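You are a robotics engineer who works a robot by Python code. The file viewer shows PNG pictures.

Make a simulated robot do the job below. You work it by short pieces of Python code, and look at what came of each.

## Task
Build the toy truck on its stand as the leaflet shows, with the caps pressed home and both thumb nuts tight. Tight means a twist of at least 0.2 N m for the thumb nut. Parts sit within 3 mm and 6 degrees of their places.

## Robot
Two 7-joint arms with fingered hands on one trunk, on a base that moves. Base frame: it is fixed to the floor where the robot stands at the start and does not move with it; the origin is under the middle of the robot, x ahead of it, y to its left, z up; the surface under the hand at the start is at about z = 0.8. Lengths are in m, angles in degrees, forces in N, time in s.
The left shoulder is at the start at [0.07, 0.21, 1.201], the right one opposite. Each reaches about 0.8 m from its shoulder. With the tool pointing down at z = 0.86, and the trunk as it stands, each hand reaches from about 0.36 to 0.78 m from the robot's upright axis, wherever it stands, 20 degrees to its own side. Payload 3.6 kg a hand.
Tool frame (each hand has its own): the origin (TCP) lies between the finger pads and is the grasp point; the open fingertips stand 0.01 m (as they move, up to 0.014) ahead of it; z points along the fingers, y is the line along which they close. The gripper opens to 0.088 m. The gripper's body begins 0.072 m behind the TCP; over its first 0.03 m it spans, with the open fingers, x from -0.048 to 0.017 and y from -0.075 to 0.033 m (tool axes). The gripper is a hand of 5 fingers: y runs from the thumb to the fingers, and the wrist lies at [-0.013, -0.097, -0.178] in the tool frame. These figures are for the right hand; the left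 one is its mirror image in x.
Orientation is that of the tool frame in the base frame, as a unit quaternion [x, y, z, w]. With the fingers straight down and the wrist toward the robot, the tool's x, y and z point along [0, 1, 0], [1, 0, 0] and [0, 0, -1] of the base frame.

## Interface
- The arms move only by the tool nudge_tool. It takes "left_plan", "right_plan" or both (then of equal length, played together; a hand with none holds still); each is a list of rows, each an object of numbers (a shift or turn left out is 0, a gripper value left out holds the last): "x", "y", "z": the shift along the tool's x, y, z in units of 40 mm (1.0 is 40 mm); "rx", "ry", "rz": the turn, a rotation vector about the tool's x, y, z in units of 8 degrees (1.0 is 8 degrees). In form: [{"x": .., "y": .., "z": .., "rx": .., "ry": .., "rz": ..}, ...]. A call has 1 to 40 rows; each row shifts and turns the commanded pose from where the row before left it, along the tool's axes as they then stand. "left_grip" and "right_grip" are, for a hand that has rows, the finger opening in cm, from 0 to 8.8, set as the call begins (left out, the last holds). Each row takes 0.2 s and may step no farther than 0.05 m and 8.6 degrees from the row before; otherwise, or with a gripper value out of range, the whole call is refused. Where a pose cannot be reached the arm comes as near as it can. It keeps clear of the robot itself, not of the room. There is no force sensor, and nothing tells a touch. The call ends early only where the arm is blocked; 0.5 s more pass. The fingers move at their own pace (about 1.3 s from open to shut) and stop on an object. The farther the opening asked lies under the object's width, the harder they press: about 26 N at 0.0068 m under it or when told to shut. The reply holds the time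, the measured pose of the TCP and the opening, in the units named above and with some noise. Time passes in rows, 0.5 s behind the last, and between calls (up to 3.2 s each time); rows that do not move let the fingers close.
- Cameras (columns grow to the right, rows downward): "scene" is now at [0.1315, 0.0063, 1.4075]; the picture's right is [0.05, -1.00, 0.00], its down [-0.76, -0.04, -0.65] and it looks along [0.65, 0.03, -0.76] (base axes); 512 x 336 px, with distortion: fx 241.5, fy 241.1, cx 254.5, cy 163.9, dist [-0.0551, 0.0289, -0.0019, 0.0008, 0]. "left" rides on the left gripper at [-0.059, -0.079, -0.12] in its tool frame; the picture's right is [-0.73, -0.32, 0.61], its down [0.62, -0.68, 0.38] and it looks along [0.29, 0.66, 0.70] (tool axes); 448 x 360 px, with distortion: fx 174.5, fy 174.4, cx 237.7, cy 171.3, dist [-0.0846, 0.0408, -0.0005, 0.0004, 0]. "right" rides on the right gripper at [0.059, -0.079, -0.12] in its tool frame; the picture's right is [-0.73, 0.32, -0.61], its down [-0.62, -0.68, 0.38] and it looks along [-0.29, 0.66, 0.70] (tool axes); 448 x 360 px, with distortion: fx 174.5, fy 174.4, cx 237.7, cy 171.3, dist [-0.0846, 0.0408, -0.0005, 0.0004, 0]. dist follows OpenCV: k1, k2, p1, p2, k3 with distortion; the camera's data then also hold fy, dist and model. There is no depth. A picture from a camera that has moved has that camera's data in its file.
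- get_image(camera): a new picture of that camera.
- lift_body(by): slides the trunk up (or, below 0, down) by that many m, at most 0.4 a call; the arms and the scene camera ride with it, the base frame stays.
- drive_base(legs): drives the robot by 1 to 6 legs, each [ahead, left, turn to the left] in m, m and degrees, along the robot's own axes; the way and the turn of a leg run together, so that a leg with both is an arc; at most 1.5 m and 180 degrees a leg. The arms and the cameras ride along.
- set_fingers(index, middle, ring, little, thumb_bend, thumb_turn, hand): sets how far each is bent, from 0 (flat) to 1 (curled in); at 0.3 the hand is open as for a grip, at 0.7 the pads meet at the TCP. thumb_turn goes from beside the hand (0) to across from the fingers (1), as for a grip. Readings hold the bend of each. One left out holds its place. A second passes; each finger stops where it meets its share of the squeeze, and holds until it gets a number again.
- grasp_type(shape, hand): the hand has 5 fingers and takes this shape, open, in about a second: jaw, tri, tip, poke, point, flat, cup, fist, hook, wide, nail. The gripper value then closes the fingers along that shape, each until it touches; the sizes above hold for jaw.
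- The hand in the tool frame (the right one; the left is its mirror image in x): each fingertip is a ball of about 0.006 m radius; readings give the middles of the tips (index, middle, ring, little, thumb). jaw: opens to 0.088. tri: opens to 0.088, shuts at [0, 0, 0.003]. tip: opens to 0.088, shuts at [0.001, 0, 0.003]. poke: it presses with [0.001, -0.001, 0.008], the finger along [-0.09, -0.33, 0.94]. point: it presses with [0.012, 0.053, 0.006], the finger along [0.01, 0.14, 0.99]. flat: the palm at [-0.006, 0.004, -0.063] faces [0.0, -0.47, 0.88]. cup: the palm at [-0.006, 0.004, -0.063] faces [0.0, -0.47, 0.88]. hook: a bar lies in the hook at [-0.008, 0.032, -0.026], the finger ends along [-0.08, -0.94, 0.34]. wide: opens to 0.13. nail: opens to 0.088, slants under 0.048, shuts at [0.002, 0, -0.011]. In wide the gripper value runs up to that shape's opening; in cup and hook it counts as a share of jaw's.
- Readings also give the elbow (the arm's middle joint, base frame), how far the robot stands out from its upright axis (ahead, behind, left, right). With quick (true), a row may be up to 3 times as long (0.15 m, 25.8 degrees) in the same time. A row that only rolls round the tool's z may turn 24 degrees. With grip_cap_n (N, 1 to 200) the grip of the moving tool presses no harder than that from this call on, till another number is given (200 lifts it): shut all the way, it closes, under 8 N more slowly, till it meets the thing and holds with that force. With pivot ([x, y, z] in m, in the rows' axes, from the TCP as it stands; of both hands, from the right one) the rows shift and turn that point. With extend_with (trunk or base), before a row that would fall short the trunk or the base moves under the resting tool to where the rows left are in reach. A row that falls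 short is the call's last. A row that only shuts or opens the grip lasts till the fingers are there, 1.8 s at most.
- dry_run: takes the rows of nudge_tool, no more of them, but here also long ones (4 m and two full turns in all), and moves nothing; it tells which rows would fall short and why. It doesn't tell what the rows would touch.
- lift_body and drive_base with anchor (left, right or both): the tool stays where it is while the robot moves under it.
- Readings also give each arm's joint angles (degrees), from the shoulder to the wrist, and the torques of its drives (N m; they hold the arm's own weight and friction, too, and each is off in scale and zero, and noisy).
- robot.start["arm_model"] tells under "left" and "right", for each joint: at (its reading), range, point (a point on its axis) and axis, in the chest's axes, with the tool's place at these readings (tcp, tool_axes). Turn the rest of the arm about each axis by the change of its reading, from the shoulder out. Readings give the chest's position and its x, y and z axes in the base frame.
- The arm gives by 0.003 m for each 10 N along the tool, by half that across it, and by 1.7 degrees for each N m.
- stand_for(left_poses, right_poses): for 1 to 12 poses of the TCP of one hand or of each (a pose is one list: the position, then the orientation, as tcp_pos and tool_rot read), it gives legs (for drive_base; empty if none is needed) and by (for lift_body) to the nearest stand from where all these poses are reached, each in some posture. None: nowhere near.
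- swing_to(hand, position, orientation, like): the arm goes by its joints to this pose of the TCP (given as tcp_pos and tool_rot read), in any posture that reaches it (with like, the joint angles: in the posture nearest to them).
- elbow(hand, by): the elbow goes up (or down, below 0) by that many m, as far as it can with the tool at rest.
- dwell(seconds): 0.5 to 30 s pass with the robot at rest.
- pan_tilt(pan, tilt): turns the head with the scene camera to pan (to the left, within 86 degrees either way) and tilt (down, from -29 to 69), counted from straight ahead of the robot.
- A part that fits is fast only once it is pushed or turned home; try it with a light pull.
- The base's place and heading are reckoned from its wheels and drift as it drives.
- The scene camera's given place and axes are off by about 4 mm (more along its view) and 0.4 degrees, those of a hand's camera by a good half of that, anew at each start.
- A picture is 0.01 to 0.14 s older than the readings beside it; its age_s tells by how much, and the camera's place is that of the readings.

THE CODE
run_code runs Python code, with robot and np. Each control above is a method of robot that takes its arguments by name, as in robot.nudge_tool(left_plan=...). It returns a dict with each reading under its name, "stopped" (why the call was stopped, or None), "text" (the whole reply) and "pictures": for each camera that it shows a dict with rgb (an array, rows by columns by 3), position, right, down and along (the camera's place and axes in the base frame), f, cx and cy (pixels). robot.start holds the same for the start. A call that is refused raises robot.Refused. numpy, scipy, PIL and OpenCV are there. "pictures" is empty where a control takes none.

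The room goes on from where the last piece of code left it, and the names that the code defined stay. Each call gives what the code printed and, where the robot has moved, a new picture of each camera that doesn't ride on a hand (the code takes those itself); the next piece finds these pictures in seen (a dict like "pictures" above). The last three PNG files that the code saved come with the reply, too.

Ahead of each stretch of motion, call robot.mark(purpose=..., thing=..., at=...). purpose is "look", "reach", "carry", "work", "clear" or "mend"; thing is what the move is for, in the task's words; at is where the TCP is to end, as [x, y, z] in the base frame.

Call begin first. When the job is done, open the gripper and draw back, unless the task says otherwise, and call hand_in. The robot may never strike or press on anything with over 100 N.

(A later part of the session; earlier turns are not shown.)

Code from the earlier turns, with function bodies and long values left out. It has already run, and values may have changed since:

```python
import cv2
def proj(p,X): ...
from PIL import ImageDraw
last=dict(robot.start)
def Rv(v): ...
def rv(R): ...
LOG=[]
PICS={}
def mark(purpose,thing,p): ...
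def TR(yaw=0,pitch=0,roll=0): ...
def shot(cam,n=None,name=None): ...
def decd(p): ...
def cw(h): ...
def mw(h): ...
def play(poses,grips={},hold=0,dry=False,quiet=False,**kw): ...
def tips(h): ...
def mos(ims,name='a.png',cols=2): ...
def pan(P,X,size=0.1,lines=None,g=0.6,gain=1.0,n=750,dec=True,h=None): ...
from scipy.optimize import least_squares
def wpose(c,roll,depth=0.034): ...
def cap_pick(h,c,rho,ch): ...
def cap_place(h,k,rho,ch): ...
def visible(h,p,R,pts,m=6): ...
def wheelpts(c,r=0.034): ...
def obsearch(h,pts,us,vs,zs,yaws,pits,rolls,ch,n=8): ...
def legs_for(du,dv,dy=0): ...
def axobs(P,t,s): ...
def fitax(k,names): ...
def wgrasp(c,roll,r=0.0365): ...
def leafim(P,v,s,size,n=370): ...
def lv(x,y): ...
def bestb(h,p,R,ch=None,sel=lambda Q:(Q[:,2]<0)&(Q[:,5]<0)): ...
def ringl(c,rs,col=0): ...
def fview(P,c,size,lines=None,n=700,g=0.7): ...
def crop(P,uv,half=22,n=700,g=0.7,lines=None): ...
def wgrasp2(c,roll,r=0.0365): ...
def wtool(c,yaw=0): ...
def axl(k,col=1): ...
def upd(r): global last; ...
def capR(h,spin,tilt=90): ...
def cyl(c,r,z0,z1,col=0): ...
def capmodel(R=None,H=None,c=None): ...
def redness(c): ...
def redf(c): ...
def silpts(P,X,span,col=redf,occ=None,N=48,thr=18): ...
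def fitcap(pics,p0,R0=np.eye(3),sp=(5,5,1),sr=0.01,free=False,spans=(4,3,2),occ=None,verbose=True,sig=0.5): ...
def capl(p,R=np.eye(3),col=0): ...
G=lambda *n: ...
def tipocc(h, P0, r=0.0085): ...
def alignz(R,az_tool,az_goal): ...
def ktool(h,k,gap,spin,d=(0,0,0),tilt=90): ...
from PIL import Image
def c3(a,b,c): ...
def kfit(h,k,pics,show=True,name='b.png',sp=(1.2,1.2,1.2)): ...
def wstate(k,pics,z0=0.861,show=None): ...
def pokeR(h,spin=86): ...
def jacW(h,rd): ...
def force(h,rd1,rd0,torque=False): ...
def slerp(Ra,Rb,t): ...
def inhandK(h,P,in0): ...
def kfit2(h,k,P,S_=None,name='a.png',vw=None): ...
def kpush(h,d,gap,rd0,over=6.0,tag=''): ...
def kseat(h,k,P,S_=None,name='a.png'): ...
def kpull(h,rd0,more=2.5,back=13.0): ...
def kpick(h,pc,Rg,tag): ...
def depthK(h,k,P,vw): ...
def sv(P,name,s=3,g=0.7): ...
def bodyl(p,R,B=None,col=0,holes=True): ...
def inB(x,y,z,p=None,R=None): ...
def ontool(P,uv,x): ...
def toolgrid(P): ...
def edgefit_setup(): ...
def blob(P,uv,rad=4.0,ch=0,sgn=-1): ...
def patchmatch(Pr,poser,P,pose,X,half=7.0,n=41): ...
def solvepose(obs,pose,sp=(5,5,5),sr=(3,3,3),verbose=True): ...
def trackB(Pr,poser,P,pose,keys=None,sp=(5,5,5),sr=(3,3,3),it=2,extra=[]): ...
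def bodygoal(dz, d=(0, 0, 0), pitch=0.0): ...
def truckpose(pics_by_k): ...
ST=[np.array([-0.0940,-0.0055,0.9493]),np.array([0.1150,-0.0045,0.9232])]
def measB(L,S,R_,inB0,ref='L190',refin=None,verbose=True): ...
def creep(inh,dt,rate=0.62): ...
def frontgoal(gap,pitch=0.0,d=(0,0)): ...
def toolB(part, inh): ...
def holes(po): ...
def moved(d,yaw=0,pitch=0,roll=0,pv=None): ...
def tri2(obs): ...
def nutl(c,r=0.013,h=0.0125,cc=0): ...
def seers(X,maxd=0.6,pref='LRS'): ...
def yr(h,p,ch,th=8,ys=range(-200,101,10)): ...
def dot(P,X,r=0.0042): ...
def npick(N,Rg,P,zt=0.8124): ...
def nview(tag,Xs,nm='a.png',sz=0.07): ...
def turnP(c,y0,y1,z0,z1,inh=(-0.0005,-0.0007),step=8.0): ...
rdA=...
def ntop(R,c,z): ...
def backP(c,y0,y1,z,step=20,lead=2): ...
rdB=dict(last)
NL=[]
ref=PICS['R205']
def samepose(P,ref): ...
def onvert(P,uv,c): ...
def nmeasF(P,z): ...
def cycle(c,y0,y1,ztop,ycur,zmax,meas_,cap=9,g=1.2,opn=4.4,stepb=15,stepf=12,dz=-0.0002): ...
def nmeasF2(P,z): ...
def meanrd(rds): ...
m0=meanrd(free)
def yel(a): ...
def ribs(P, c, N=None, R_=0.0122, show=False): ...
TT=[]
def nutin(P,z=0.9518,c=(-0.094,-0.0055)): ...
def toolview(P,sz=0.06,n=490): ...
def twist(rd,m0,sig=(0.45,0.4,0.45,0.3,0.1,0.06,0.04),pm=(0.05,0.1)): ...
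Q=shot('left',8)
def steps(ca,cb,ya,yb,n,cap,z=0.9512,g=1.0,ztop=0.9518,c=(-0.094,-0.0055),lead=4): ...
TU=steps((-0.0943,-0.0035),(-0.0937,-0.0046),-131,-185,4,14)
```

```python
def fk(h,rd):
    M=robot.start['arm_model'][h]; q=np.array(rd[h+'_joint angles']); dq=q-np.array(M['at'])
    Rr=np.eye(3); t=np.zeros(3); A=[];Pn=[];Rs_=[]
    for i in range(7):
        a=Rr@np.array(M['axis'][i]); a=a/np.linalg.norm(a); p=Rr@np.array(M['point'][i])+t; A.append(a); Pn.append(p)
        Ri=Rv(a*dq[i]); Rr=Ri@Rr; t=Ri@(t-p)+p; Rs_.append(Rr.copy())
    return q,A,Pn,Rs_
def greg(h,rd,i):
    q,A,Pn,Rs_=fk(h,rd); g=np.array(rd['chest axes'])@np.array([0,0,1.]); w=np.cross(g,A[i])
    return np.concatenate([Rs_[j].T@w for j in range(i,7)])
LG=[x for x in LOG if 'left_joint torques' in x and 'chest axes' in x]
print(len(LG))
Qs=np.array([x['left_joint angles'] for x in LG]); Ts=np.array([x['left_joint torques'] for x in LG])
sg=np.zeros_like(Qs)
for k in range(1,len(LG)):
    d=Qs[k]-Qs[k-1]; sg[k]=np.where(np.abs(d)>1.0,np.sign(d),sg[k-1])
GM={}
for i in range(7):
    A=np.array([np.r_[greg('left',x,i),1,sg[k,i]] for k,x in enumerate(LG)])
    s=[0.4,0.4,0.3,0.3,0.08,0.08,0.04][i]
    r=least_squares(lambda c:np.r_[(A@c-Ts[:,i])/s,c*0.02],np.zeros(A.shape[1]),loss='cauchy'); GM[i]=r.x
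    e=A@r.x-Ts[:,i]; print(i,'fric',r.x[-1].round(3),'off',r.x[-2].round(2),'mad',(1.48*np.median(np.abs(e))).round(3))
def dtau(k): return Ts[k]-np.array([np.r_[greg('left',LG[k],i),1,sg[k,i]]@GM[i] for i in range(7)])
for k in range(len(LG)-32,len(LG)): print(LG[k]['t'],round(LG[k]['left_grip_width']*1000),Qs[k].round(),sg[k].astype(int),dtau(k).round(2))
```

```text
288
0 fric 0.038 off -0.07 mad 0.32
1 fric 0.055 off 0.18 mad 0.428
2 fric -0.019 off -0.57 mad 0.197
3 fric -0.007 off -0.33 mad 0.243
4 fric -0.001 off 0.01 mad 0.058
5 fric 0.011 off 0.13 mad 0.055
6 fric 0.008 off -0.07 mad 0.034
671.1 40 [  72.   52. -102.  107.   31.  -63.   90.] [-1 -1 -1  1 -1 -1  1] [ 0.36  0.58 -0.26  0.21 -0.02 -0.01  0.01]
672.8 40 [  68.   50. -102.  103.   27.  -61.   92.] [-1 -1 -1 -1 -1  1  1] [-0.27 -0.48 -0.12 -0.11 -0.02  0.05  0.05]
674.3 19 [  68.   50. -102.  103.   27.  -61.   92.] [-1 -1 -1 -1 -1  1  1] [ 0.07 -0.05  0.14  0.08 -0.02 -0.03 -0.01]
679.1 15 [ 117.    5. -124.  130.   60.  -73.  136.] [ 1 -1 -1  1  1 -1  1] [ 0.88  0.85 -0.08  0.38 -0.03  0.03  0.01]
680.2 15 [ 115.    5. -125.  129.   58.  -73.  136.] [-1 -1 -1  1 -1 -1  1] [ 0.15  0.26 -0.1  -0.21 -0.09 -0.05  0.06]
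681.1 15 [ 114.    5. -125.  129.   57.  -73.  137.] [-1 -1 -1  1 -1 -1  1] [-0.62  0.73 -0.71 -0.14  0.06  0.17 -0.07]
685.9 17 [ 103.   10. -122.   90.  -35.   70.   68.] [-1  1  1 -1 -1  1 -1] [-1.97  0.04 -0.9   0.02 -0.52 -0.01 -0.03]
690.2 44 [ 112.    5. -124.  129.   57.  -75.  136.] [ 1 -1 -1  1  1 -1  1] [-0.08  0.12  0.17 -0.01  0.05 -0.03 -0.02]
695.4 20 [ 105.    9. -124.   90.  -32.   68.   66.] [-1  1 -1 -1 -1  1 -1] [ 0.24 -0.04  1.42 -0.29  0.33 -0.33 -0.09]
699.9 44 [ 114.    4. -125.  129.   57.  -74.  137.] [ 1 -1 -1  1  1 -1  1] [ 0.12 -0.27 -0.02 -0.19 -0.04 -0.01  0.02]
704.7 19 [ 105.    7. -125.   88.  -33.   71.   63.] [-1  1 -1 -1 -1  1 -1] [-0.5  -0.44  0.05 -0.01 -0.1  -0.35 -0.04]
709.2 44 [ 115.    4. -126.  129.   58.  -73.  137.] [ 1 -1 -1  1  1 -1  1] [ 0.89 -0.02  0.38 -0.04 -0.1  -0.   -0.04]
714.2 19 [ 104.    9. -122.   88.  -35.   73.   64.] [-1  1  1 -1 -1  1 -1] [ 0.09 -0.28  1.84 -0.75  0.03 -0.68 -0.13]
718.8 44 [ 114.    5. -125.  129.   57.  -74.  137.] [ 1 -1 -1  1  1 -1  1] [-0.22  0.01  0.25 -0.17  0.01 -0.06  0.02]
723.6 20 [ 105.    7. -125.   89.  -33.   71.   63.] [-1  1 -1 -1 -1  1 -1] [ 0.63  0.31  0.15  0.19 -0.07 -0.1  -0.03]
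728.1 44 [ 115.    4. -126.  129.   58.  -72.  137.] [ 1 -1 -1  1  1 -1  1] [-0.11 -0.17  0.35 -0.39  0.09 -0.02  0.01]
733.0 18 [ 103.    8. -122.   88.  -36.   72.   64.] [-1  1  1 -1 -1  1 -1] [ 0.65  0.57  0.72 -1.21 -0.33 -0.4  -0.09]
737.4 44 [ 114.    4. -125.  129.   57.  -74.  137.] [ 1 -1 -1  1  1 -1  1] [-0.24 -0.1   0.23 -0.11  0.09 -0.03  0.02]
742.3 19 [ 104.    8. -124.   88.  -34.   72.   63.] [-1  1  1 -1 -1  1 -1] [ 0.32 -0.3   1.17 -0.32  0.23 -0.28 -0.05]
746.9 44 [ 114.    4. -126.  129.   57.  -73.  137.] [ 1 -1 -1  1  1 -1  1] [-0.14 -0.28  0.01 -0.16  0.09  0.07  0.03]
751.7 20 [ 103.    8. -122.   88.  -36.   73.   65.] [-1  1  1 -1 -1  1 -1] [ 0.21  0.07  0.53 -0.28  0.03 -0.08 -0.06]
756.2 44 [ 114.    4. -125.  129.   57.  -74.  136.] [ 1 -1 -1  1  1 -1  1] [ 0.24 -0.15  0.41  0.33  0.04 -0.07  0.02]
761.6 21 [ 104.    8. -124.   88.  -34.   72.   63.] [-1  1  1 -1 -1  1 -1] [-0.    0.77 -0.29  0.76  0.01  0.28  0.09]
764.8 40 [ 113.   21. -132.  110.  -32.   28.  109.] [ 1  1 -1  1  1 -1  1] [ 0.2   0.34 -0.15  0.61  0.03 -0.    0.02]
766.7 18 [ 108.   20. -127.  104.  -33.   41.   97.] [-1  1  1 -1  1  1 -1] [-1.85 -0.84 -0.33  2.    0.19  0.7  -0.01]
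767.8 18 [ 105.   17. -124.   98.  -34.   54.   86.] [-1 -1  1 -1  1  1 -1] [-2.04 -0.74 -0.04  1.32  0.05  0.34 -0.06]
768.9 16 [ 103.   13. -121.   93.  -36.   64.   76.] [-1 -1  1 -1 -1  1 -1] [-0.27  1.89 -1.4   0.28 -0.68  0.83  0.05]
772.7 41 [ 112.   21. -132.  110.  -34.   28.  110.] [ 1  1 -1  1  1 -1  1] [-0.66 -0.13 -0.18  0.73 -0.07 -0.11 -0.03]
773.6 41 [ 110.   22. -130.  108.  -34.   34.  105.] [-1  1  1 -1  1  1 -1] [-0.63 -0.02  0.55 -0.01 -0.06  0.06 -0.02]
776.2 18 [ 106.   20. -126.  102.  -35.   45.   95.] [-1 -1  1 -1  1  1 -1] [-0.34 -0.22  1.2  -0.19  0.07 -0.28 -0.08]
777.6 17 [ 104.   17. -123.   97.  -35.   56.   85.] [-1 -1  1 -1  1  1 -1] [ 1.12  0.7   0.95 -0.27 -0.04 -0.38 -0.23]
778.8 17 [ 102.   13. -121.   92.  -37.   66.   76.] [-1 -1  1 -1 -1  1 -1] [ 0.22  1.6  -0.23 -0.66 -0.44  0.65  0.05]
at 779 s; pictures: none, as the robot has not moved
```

```python
def dtau_rd(rd): return np.array(rd['left_joint torques'])-np.array([np.r_[greg('left',rd,i),1,0]@GM[i] for i in range(7)])
def wrench(rds,pm=(0.08,0.08),sig=(0.32,0.4,0.2,0.24,0.05,0.045,0.034)):
    if isinstance(rds,dict): rds=[rds]
    s=np.array(sig); s=np.sqrt(s**2*0.8/len(rds)+s**2*0.2)
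    J=jacW('left',rds[-1]); dt=np.mean([dtau_rd(r) for r in rds],0)
    A=np.r_[J/s[:,None],np.diag([1/15,1/15,1/15,1/pm[0],1/pm[1],1/2.])]; b=np.r_[dt/s,np.zeros(6)]
    x=np.linalg.lstsq(A,b,rcond=None)[0]; C=np.linalg.inv(A.T@A)
    return x[:3].round(1),x[3:].round(3),round(float(np.sqrt(C[5,5])),3),round(float(np.sum(((dt-J@x)/s)**2)),1)
for k in range(len(LG)-32,len(LG)): print(LG[k]['t'],round(LG[k]['left_grip_width']*1000),*wrench(LG[k]))
```

```text
671.1 40 [-0.3  0.3  0.3] [-0.031 -0.033 -0.001] 0.055 4.3
672.8 40 [ 0.8 -0.8 -1.4] [ 0.027 -0.023  0.065] 0.055 0.7
674.3 19 [-0.2  0.   0.5] [ 0.012 -0.007  0.007] 0.055 0.3
679.1 15 [-0.3  0.5  1.1] [-0.074  0.039 -0.04 ] 0.055 11.3
680.2 15 [ 0.7 -0.4 -0.3] [-0.019 -0.009  0.051] 0.055 0.3
681.1 15 [ 1.1 -0.3 -3.1] [-0.014  0.049 -0.075] 0.055 4.3
685.9 17 [ 0.3  0.7 -4.2] [ 0.04  -0.013 -0.081] 0.052 11.4
690.2 44 [-0.3  0.3  0.7] [0.022 0.006 0.015] 0.055 0.8
695.4 20 [-0.3 -2.5  1.8] [-0.011  0.019 -0.048] 0.051 3.8
699.9 44 [ 0.3 -0.4 -0.1] [ 0.011 -0.008  0.031] 0.055 0.9
704.7 19 [-0.  -1.4 -1.8] [ 0.015 -0.024 -0.017] 0.051 0.6
709.2 44 [-0.4  0.   1.9] [ 0.003  0.026 -0.054] 0.055 2.5
714.2 19 [ 1.  -4.   0.9] [ 0.04  -0.034 -0.082] 0.051 12.9
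718.8 44 [-0.1 -0.1  0.6] [ 0.029 -0.011  0.058] 0.055 2.1
723.6 20 [ 0.4 -0.3  0.4] [-0.022 -0.037 -0.029] 0.051 4.3
728.1 44 [-0.3 -0.2  0.7] [0.073 0.019 0.087] 0.055 5.3
733.0 18 [ 2.7 -1.8  0.8] [ 0.008  0.003 -0.055] 0.051 3.3
737.4 44 [-0.4  0.1  0.6] [ 0.04  -0.002  0.077] 0.055 2.2
742.3 19 [-0.1 -2.1  1.4] [ 0.012 -0.002 -0.028] 0.051 1.5
746.9 44 [-0.2 -0.3 -0.4] [0.033 0.01  0.074] 0.055 1.3
751.7 20 [ 0.4 -0.7  0.9] [-0.003  0.014 -0.061] 0.051 1.0
756.2 44 [-1.1  0.6  2.1] [ 0.001 -0.023  0.045] 0.055 0.6
761.6 21 [-0.7  1.7  0.3] [-0.031 -0.03   0.043] 0.051 5.6
764.8 40 [-0.5  0.3  0.1] [-0.044 -0.049  0.065] 0.057 6.0
766.7 18 [-4.   1.1 -1.6] [ 0.007 -0.007 -0.179] 0.056 3.3
767.8 18 [-2.8 -0.  -2.3] [ 0.039 -0.021 -0.189] 0.055 10.9
768.9 16 [ 1.6  5.  -0.4] [-0.003 -0.039 -0.098] 0.053 7.3
772.7 41 [-0.8 -1.2 -2.2] [-0.027 -0.059  0.01 ] 0.058 6.3
773.6 41 [-0.2 -0.4  0. ] [ 0.043  0.001 -0.096] 0.057 10.2
776.2 18 [-0.2 -2.2  0.4] [ 0.032  0.    -0.111] 0.055 7.9
777.6 17 [ 1.3 -1.8  1.4] [-0.062 -0.007 -0.17 ] 0.054 5.9
778.8 17 [2.3 3.5 2. ] [ 0.027  0.008 -0.085] 0.053 11.4
at 779 s; pictures: none, as the robot has not moved
```

```python
def unwrap(P,z=0.9518,c=(-0.094,-0.0055),a0=-30,a1=200,res=0.16):
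    cc=ribs(P,[c[0],c[1],z],18)[3]/1000
    th=np.radians(np.arange(a0,a1,res)); s=np.arange(-0.004,0.007,0.00008)
    X=np.array([cc+np.c_[(0.0121+min(t,0))*np.cos(th),(0.0121+min(t,0))*np.sin(th),-max(t,0)+0*th] for t in s])
    uv=proj(P,X).astype(np.float32); b=cv2.remap(np.asarray(decd(P)['rgb'],np.float32),uv[...,0],uv[...,1],cv2.INTER_CUBIC)
    im=Image.fromarray((255*np.clip(b*2.2/255,0,1)**0.7).astype(np.uint8)); d=ImageDraw.Draw(im)
    for a in range(a0-a0%20+20,a1,20): x=(a-a0)/res; d.line([(x,0),(x,25)],fill=(0,255,255)); d.text((x+2,0),str(a),fill=(0,0,255))
    return im
Ps=[PICS['L208'],PICS['L209'],PICS['L210']]+[q for q,_ in TT]+[PICS['L212']]+[q for q,_ in TU]
ims=[unwrap(P) for P in Ps]
M=Image.new('RGB',(ims[0].width,sum(i.height+4 for i in ims)))
for k,i in enumerate(ims): M.paste(i,(0,k*(i.height+4)))
M.save('a.png')
```

```text
at 779 s; pictures: a.png
```

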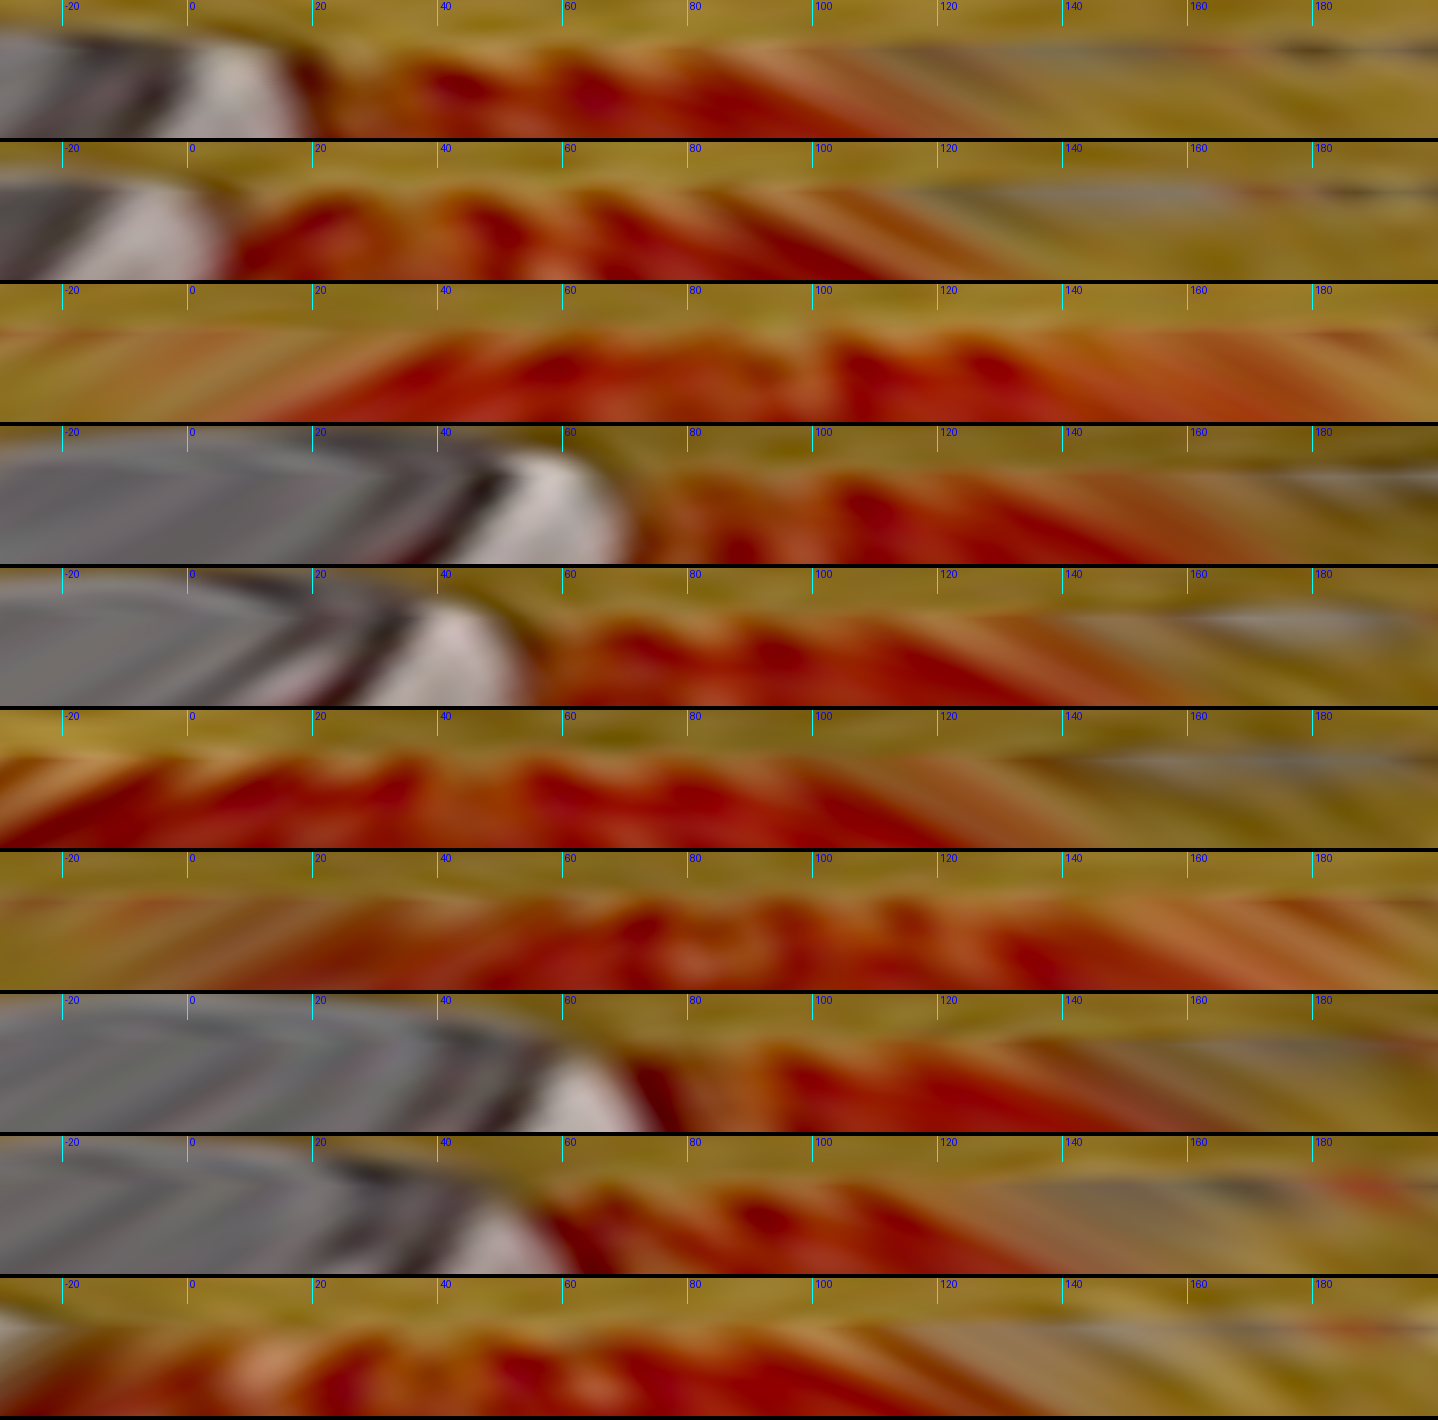

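```python
mark('work','thumb nut',[-0.0943,-0.0033,0.951])
P=[(np.array([-0.0939,-0.0043,0.9512]),TR(-171.5))]*3+[(np.array([-0.0943,-0.0034,0.9512]),TR(y)) for y in np.linspace(-171.5,-122,8)[1:]]
play({'left':P},{'left':3.8})
Q=shot('left',10,name='L213'); print(nutin(Q)); R=shot('right',12,name='R213'); print(nmeasF(R,0.952)); print(wrench(last))
```

```text
left tcp [-0.095  -0.0036  0.9487] err mm [-0.7 -0.2 -2.5] deg [-0.1  0.  -0.4] w 0.0383 q [112.6, 21.6, -132.6, 111.6, -35.1, 25.6, 113.2]
(array([ 0.6, -0.6, -3.1]), 0.7, np.float64(0.1))
(array([-94.1381,  -5.4951, 952.3631]), array([-0.4832,  0.1289,  0.1303]))
(array([-0.4, -0.7, -0.7]), array([ 0.005, -0.002,  0.031]), 0.058, 2.2)
at 782 s; pictures: scene
```

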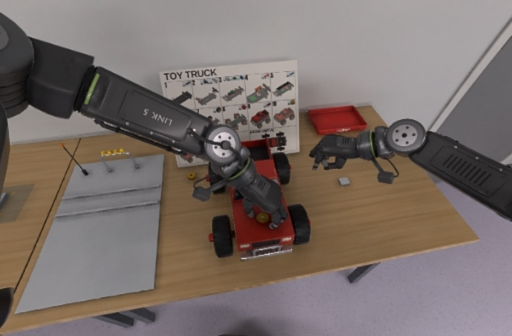

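```python
def tighten(ca,cb,ya,yb,cap,z=0.9512,g=0.8,ztop=0.9518,c=(-0.094,-0.0055),st=5.0,stop=-0.36):
    out=[]; ca=np.array(ca); cb=np.array(cb); n=int(round(abs(yb-ya)/st))
    for i in range(n):
        t=(i+1)/n; P=[(np.r_[ca+(cb-ca)*t,z],TR(ya+(yb-ya)*t))]
        if i==0: play({'left':[(np.r_[ca,z],TR(ya))]*3+P},{'left':g},grip_cap_n=cap,quiet=True)
        else: play({'left':P},quiet=True)
        Q=shot('left',2); out.append((Q,dict(last))); w=wrench(last)
        print(last['t'],round(ya+(yb-ya)*t),nutin(Q,ztop,c),w[:2],'w',last['left_grip_width'],(np.array(last['left_fingertips'])[[0,1,4]]*1000).round(1).tolist(),last['left_bend'][4:])
        if last['left_grip_width']<0.012 or abs(last['left_fingertips'][4][0])>0.0065 or w[1][2]<stop: break
    return out
mark('work','thumb nut',[-0.0943,-0.0033,0.951])
TV=tighten((-0.0944,-0.0034),(-0.0939,-0.0040),-122,-182,26)
mos([toolview(q,n=370) for q,_ in TV],'a.png',4)
```

```text
784.4 -127 (array([ 3.3,  0.1, -3.7]), -7.5, np.float64(0.04)) (array([ 6.2, -3.3,  1.5]), array([ 0.015,  0.011, -0.121])) w 0.0149 [[-6.9, 11.4, 3.8], [2.5, 14.9, 3.5], [-1.5, -14.6, 2.4]] [0.61, 1.0]
785.2 -132 (array([ 3.5, -0.4, -3.4]), -4.5, np.float64(0.03)) (array([ 6.2, -3.4,  0.8]), array([-0.03 , -0.017, -0.083])) w 0.0134 [[-7.1, 10.6, 3.0], [2.5, 14.9, 3.5], [-2.1, -14.2, 1.9]] [0.61, 1.0]
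786.2 -137 (array([ 4.3, -0.1, -3.2]), -2.0, np.float64(0.05)) (array([ 4.7, -4.7,  0.7]), array([-0.008,  0.034, -0.209])) w 0.0134 [[-9.2, 8.6, 1.6], [2.5, 14.9, 3.5], [-2.5, -13.7, 1.6]] [0.61, 1.0]
787.0 -142 (array([ 5.4,  0.1, -3.1]), 1.0, np.float64(0.1)) (array([ 6.7, -6.3,  0.2]), array([ 0.025,  0.014, -0.171])) w 0.0139 [[-7.8, 8.3, 3.1], [1.6, 14.7, 2.2], [-3.0, -12.7, 2.5]] [0.62, 1.0]
787.9 -147 (array([ 5.9,  1.1, -2.3]), -2.7, np.float64(0.08)) (array([ 6.6, -6.6,  0.4]), array([ 0.025,  0.024, -0.153])) w 0.0139 [[-8.5, 8.1, 2.2], [2.5, 15.0, 3.0], [-3.0, -12.7, 2.5]] [0.62, 1.0]
788.9 -152 (array([13.8,  1.6, -1. ]), 1.0, np.float64(0.11)) (array([  8.9, -10.3,  -1.7]), array([-0.029,  0.031,  0.108])) w 0.014 [[-7.2, 5.5, 2.1], [9.1, 15.5, 2.8], [0.2, -10.5, 1.5]] [0.63, 1.0]
789.8 -157 (array([ 5.7, -0.3, -1.8]), -2.8, np.float64(0.32)) (array([ 9.1, -8.9, -4.6]), array([0.025, 0.004, 0.044])) w 0.0104 [[-7.0, 3.7, 1.4], [9.0, 16.0, 3.9], [-5.2, -5.1, -0.5]] [0.66, 0.99]
at 790 s; pictures: scene, a.png
```

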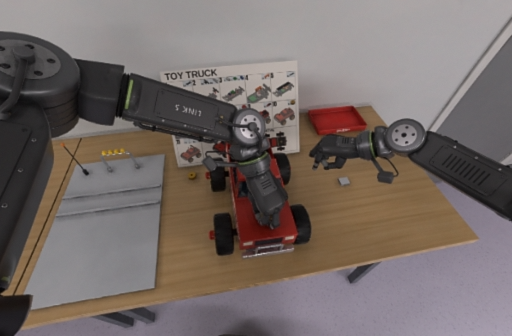

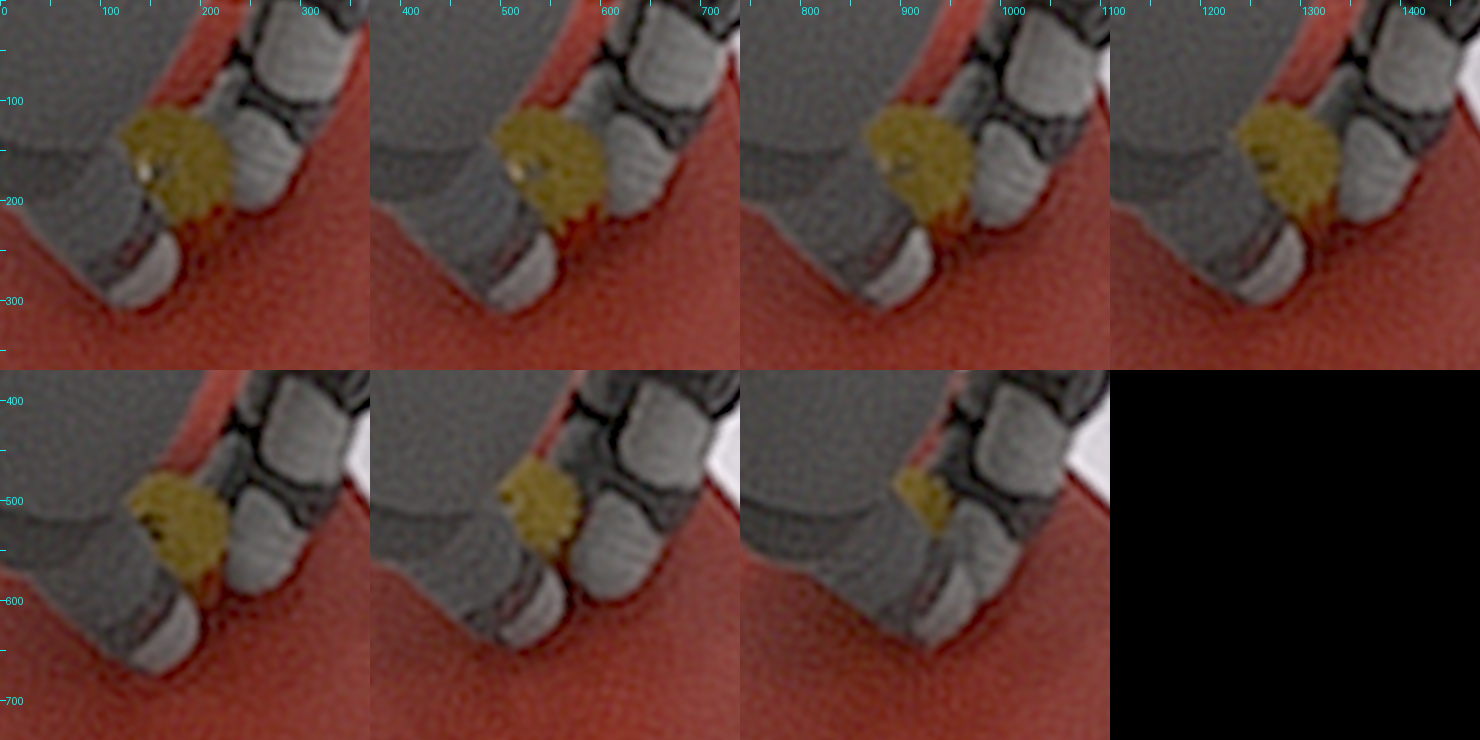

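```python
R0_=shot('right',6,name='R214a')
mark('mend','thumb nut',[-0.094,-0.004,0.952])
p,Rr=cw('left')
play({'left':[(p,Rr)]*3},{'left':4.2}); tips('left')
L,R,Y=nview('214',ST[0]); print(nmeasF(R,0.952),nutin(L))
mos([pan(samepose(PICS[k],ref),[-0.04,-0.03,0.90],0.26) for k in ('R205','R214a','R214')]+[pan(shot('scene',4,name='S214'),[0,0,0.9],0.45)],'b.png',2)
```

```text
left tcp [-0.0922 -0.0041  0.9475] err mm [ 1.9 -0.4 -3.7] deg [ 0.1  0.2 -0.5] w 0.0425 q [103.5, 17.4, -122.0, 97.1, -36.0, 55.9, 86.2]
tri 0.0425 bend [0.51, 0.51, 0.95, 0.97, 0.51, 1.0] tips [[-6.4, 27.3, 2.8], [6.5, 27.1, 3.0], [21.2, -5.6, -46.5], [30.7, -7.5, -53.1], [0.0, -28.4, 2.9]]
tcp [-93.1  -4.  948.5]
nut top [-94.1  -4.3 951.4] [array([0.01, 0.15]), array([-0.11, -0.11])] inhand [-0.1  1.1 -2.9]
(array([-94.4328,  -5.4853, 952.0598]), array([-0.2287,  0.0613,  0.0356])) (array([-0.4,  0.2, -3.3]), 3.1, np.float64(0.09))
at 792 s; pictures: scene, a.png, b.png
```

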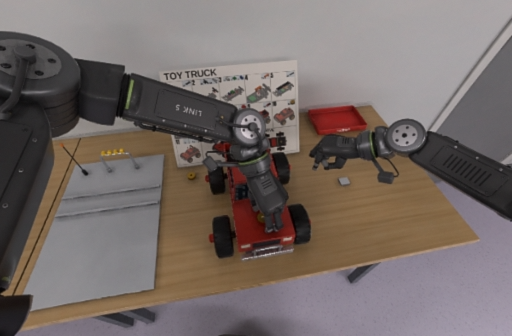

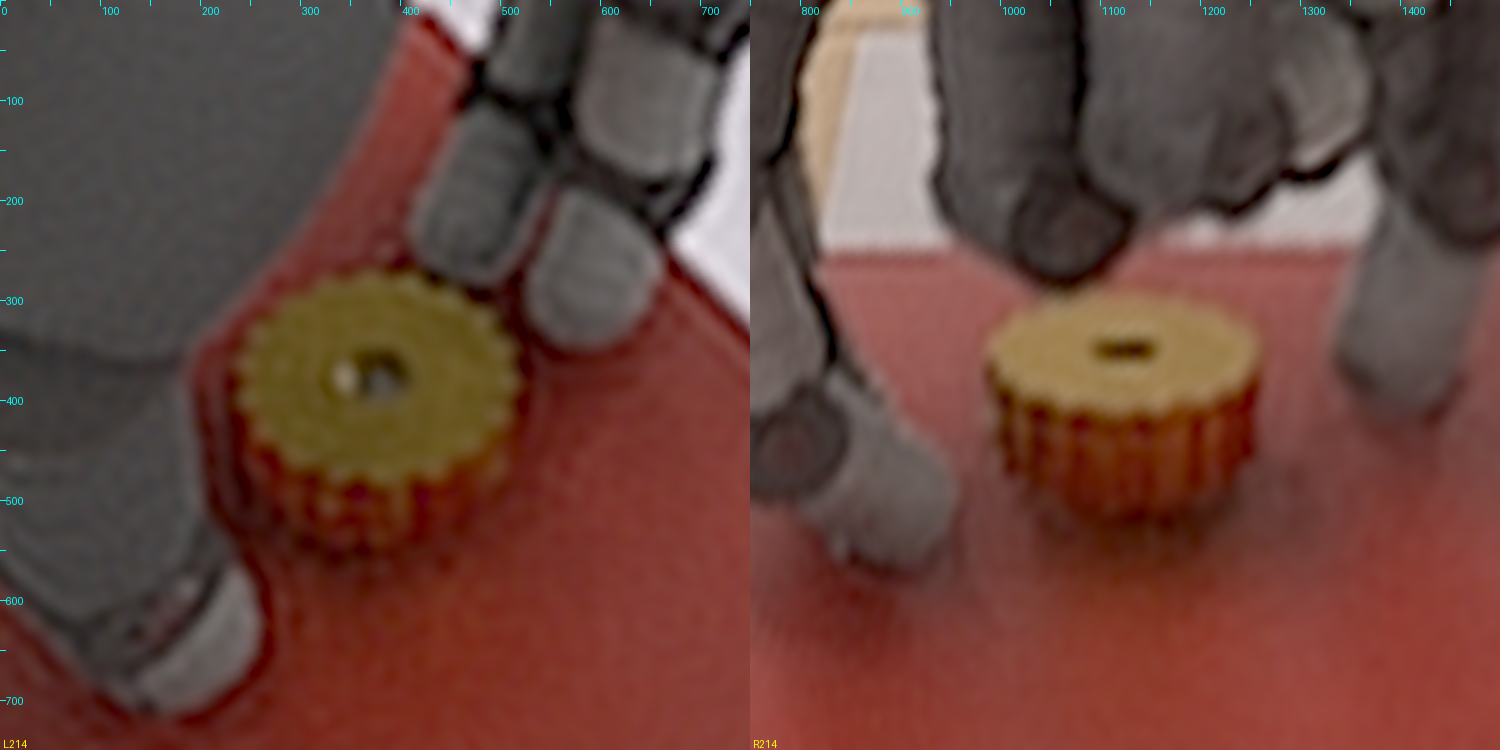

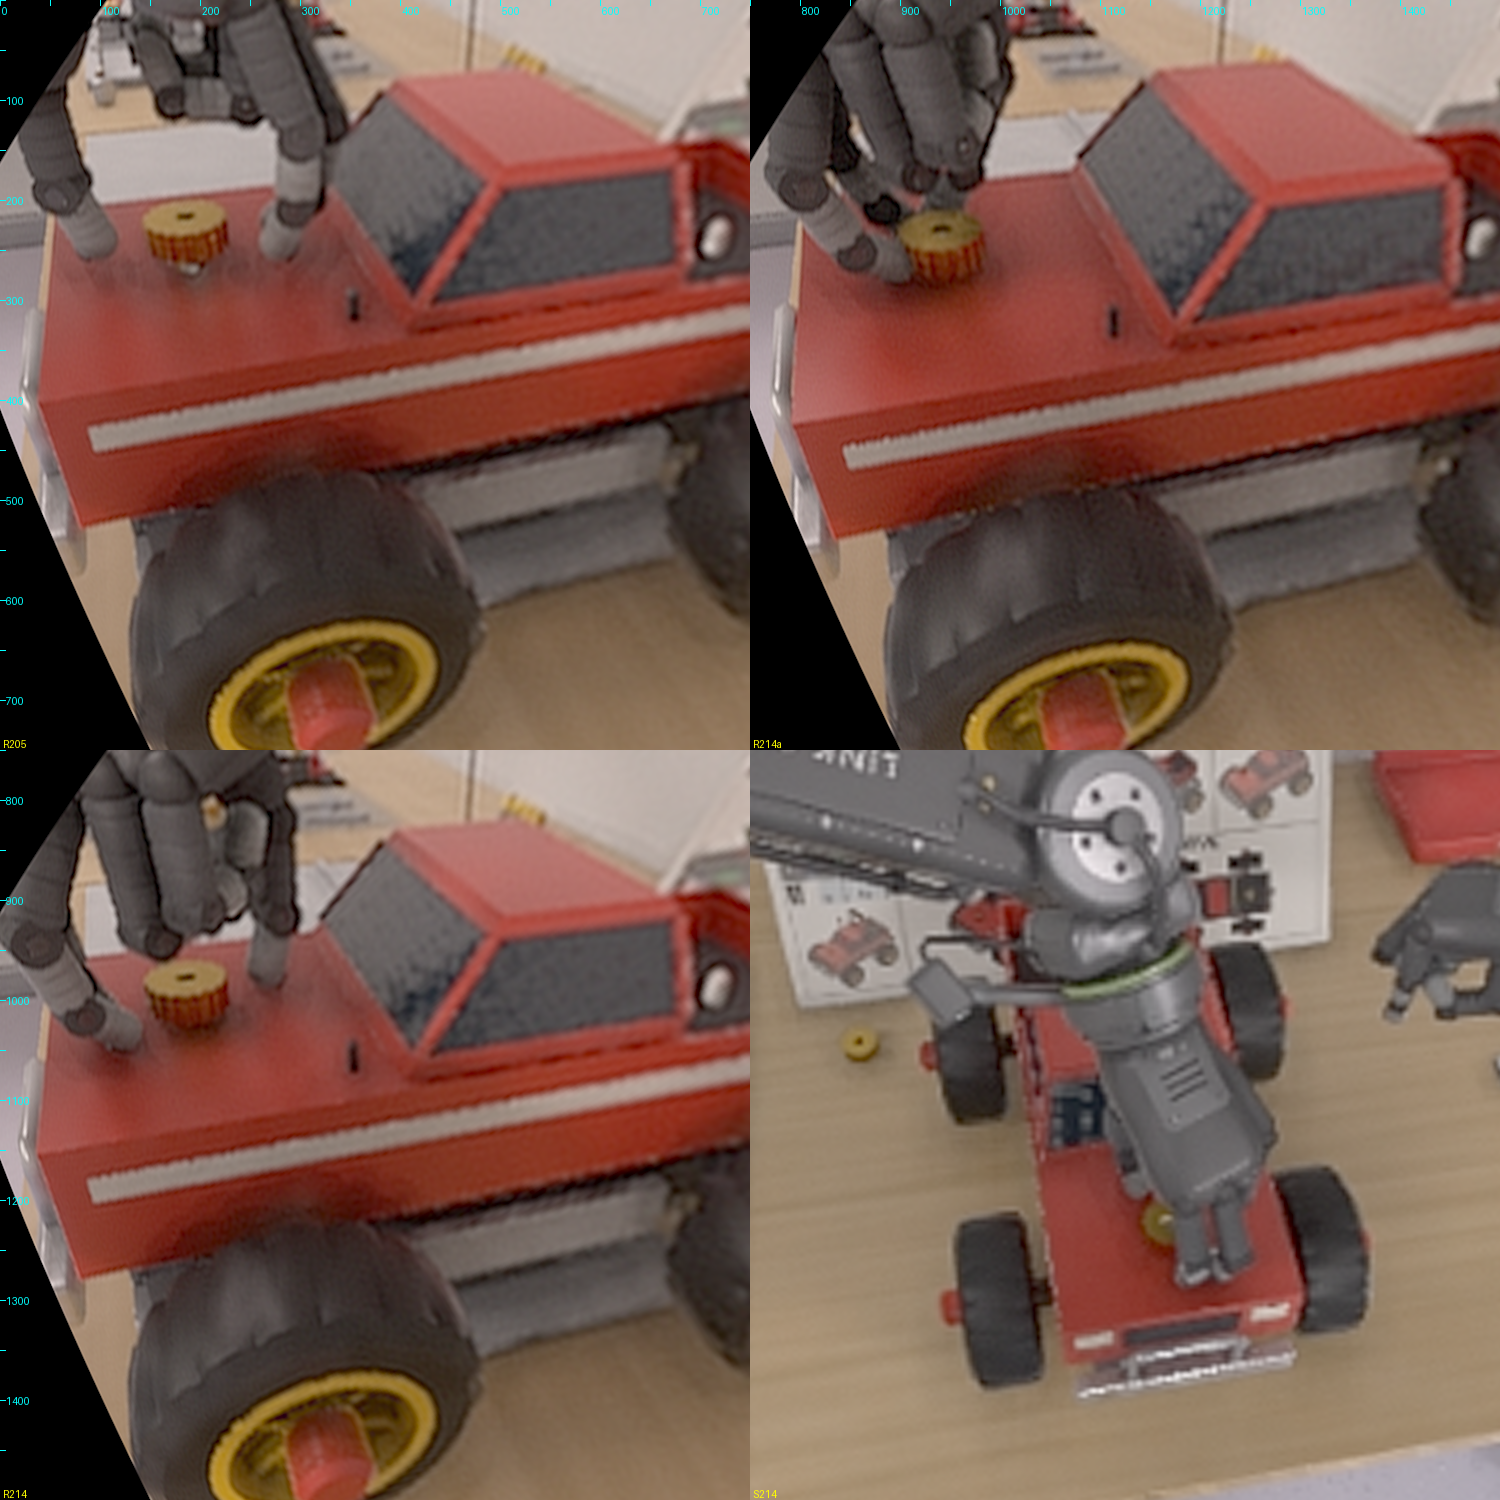

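```python
def twistrun(c,ya,ys,cap,g=1.2,z=0.9515,ztop=0.9518,cc=(-0.094,-0.0055),lead=3,rows=2,opn=3.8):
    out=[]; p=np.r_[c,z]; y=ya
    for i,y2 in enumerate(ys):
        P=[(p,TR(y+(y2-y)*t)) for t in np.arange(1,rows+1)/rows]; y=y2
        if i==0: play({'left':[(p,TR(ya))]*lead+P},{'left':g},grip_cap_n=cap,quiet=True)
        else: play({'left':P},quiet=True)
        Q=shot('left',2); out.append((Q,dict(last))); w=wrench(last); ni=nutin(Q,ztop,cc)
        print(last['t'],y2,ni,w[:2],'Fx',round(float(w[0]@TR(y2)[:,0]),1),'w',last['left_grip_width'],(np.array(last['left_fingertips'])[[0,1,4]]*1000).round(1).tolist())
        if last['left_grip_width']<0.0135 or abs(last['left_fingertips'][4][0])>0.006: break
    return out
mark('work','thumb nut',[-0.094,-0.004,0.951])
c0=cw('left')[0][:2].copy(); print(c0)
TW=twistrun(c0,-157,(-171,-185),20)
# let go and turn back for the next bite
P=[(np.r_[c0,0.9515],cw('left')[1])]*2+[(np.r_[c0,0.9515],TR(y)) for y in (-175,-165,-155,-150)]
play({'left':P},{'left':3.8})
Q=shot('left',10,name='L215'); print(nutin(Q)); R=shot('right',16,name='R215'); print(nmeasF(R,0.952)); print(wrench(last))
mos([toolview(q) for q,_ in TW]+[toolview(Q)],'a.png',3)
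```

```text
[-0.0941 -0.0038]
793.8 -171 (array([-0.1, -0.8, -2.9]), 0.9, np.float64(0.14)) (array([-2. ,  0.6,  0.4]), array([ 0.032, -0.076, -0.098])) Fx -0.9 w 0.0162 [[-7.7, 14.3, 2.7], [9.6, 13.4, 3.0], [-2.8, -15.7, 2.6]]
795.0 -185 (array([-0. , -1. , -2.6]), 1.5, np.float64(0.09)) (array([-0.5, -1.4,  1. ]), array([-0.027, -0.021, -0.167])) Fx 1.4 w 0.0168 [[-7.7, 14.3, 2.7], [9.6, 13.4, 3.0], [-3.2, -15.8, 1.4]]
left tcp [-0.0962 -0.0046  0.9497] err mm [-2.  -0.9 -1.8] deg [-0.1  0.1 -0.9] w 0.0377 q [105.4, 18.8, -123.9, 100.2, -34.7, 50.2, 90.6]
(array([ 0.2, -1.5, -2.3]), 2.4, np.float64(0.09))
(array([-94.2358,  -5.4918, 952.1995]), array([-0.397 ,  0.1061,  0.1366]))
(array([-0.3,  0.1,  0. ]), array([-0.052, -0.028,  0.049]), 0.055, 7.2)
at 798 s; pictures: scene, a.png
```

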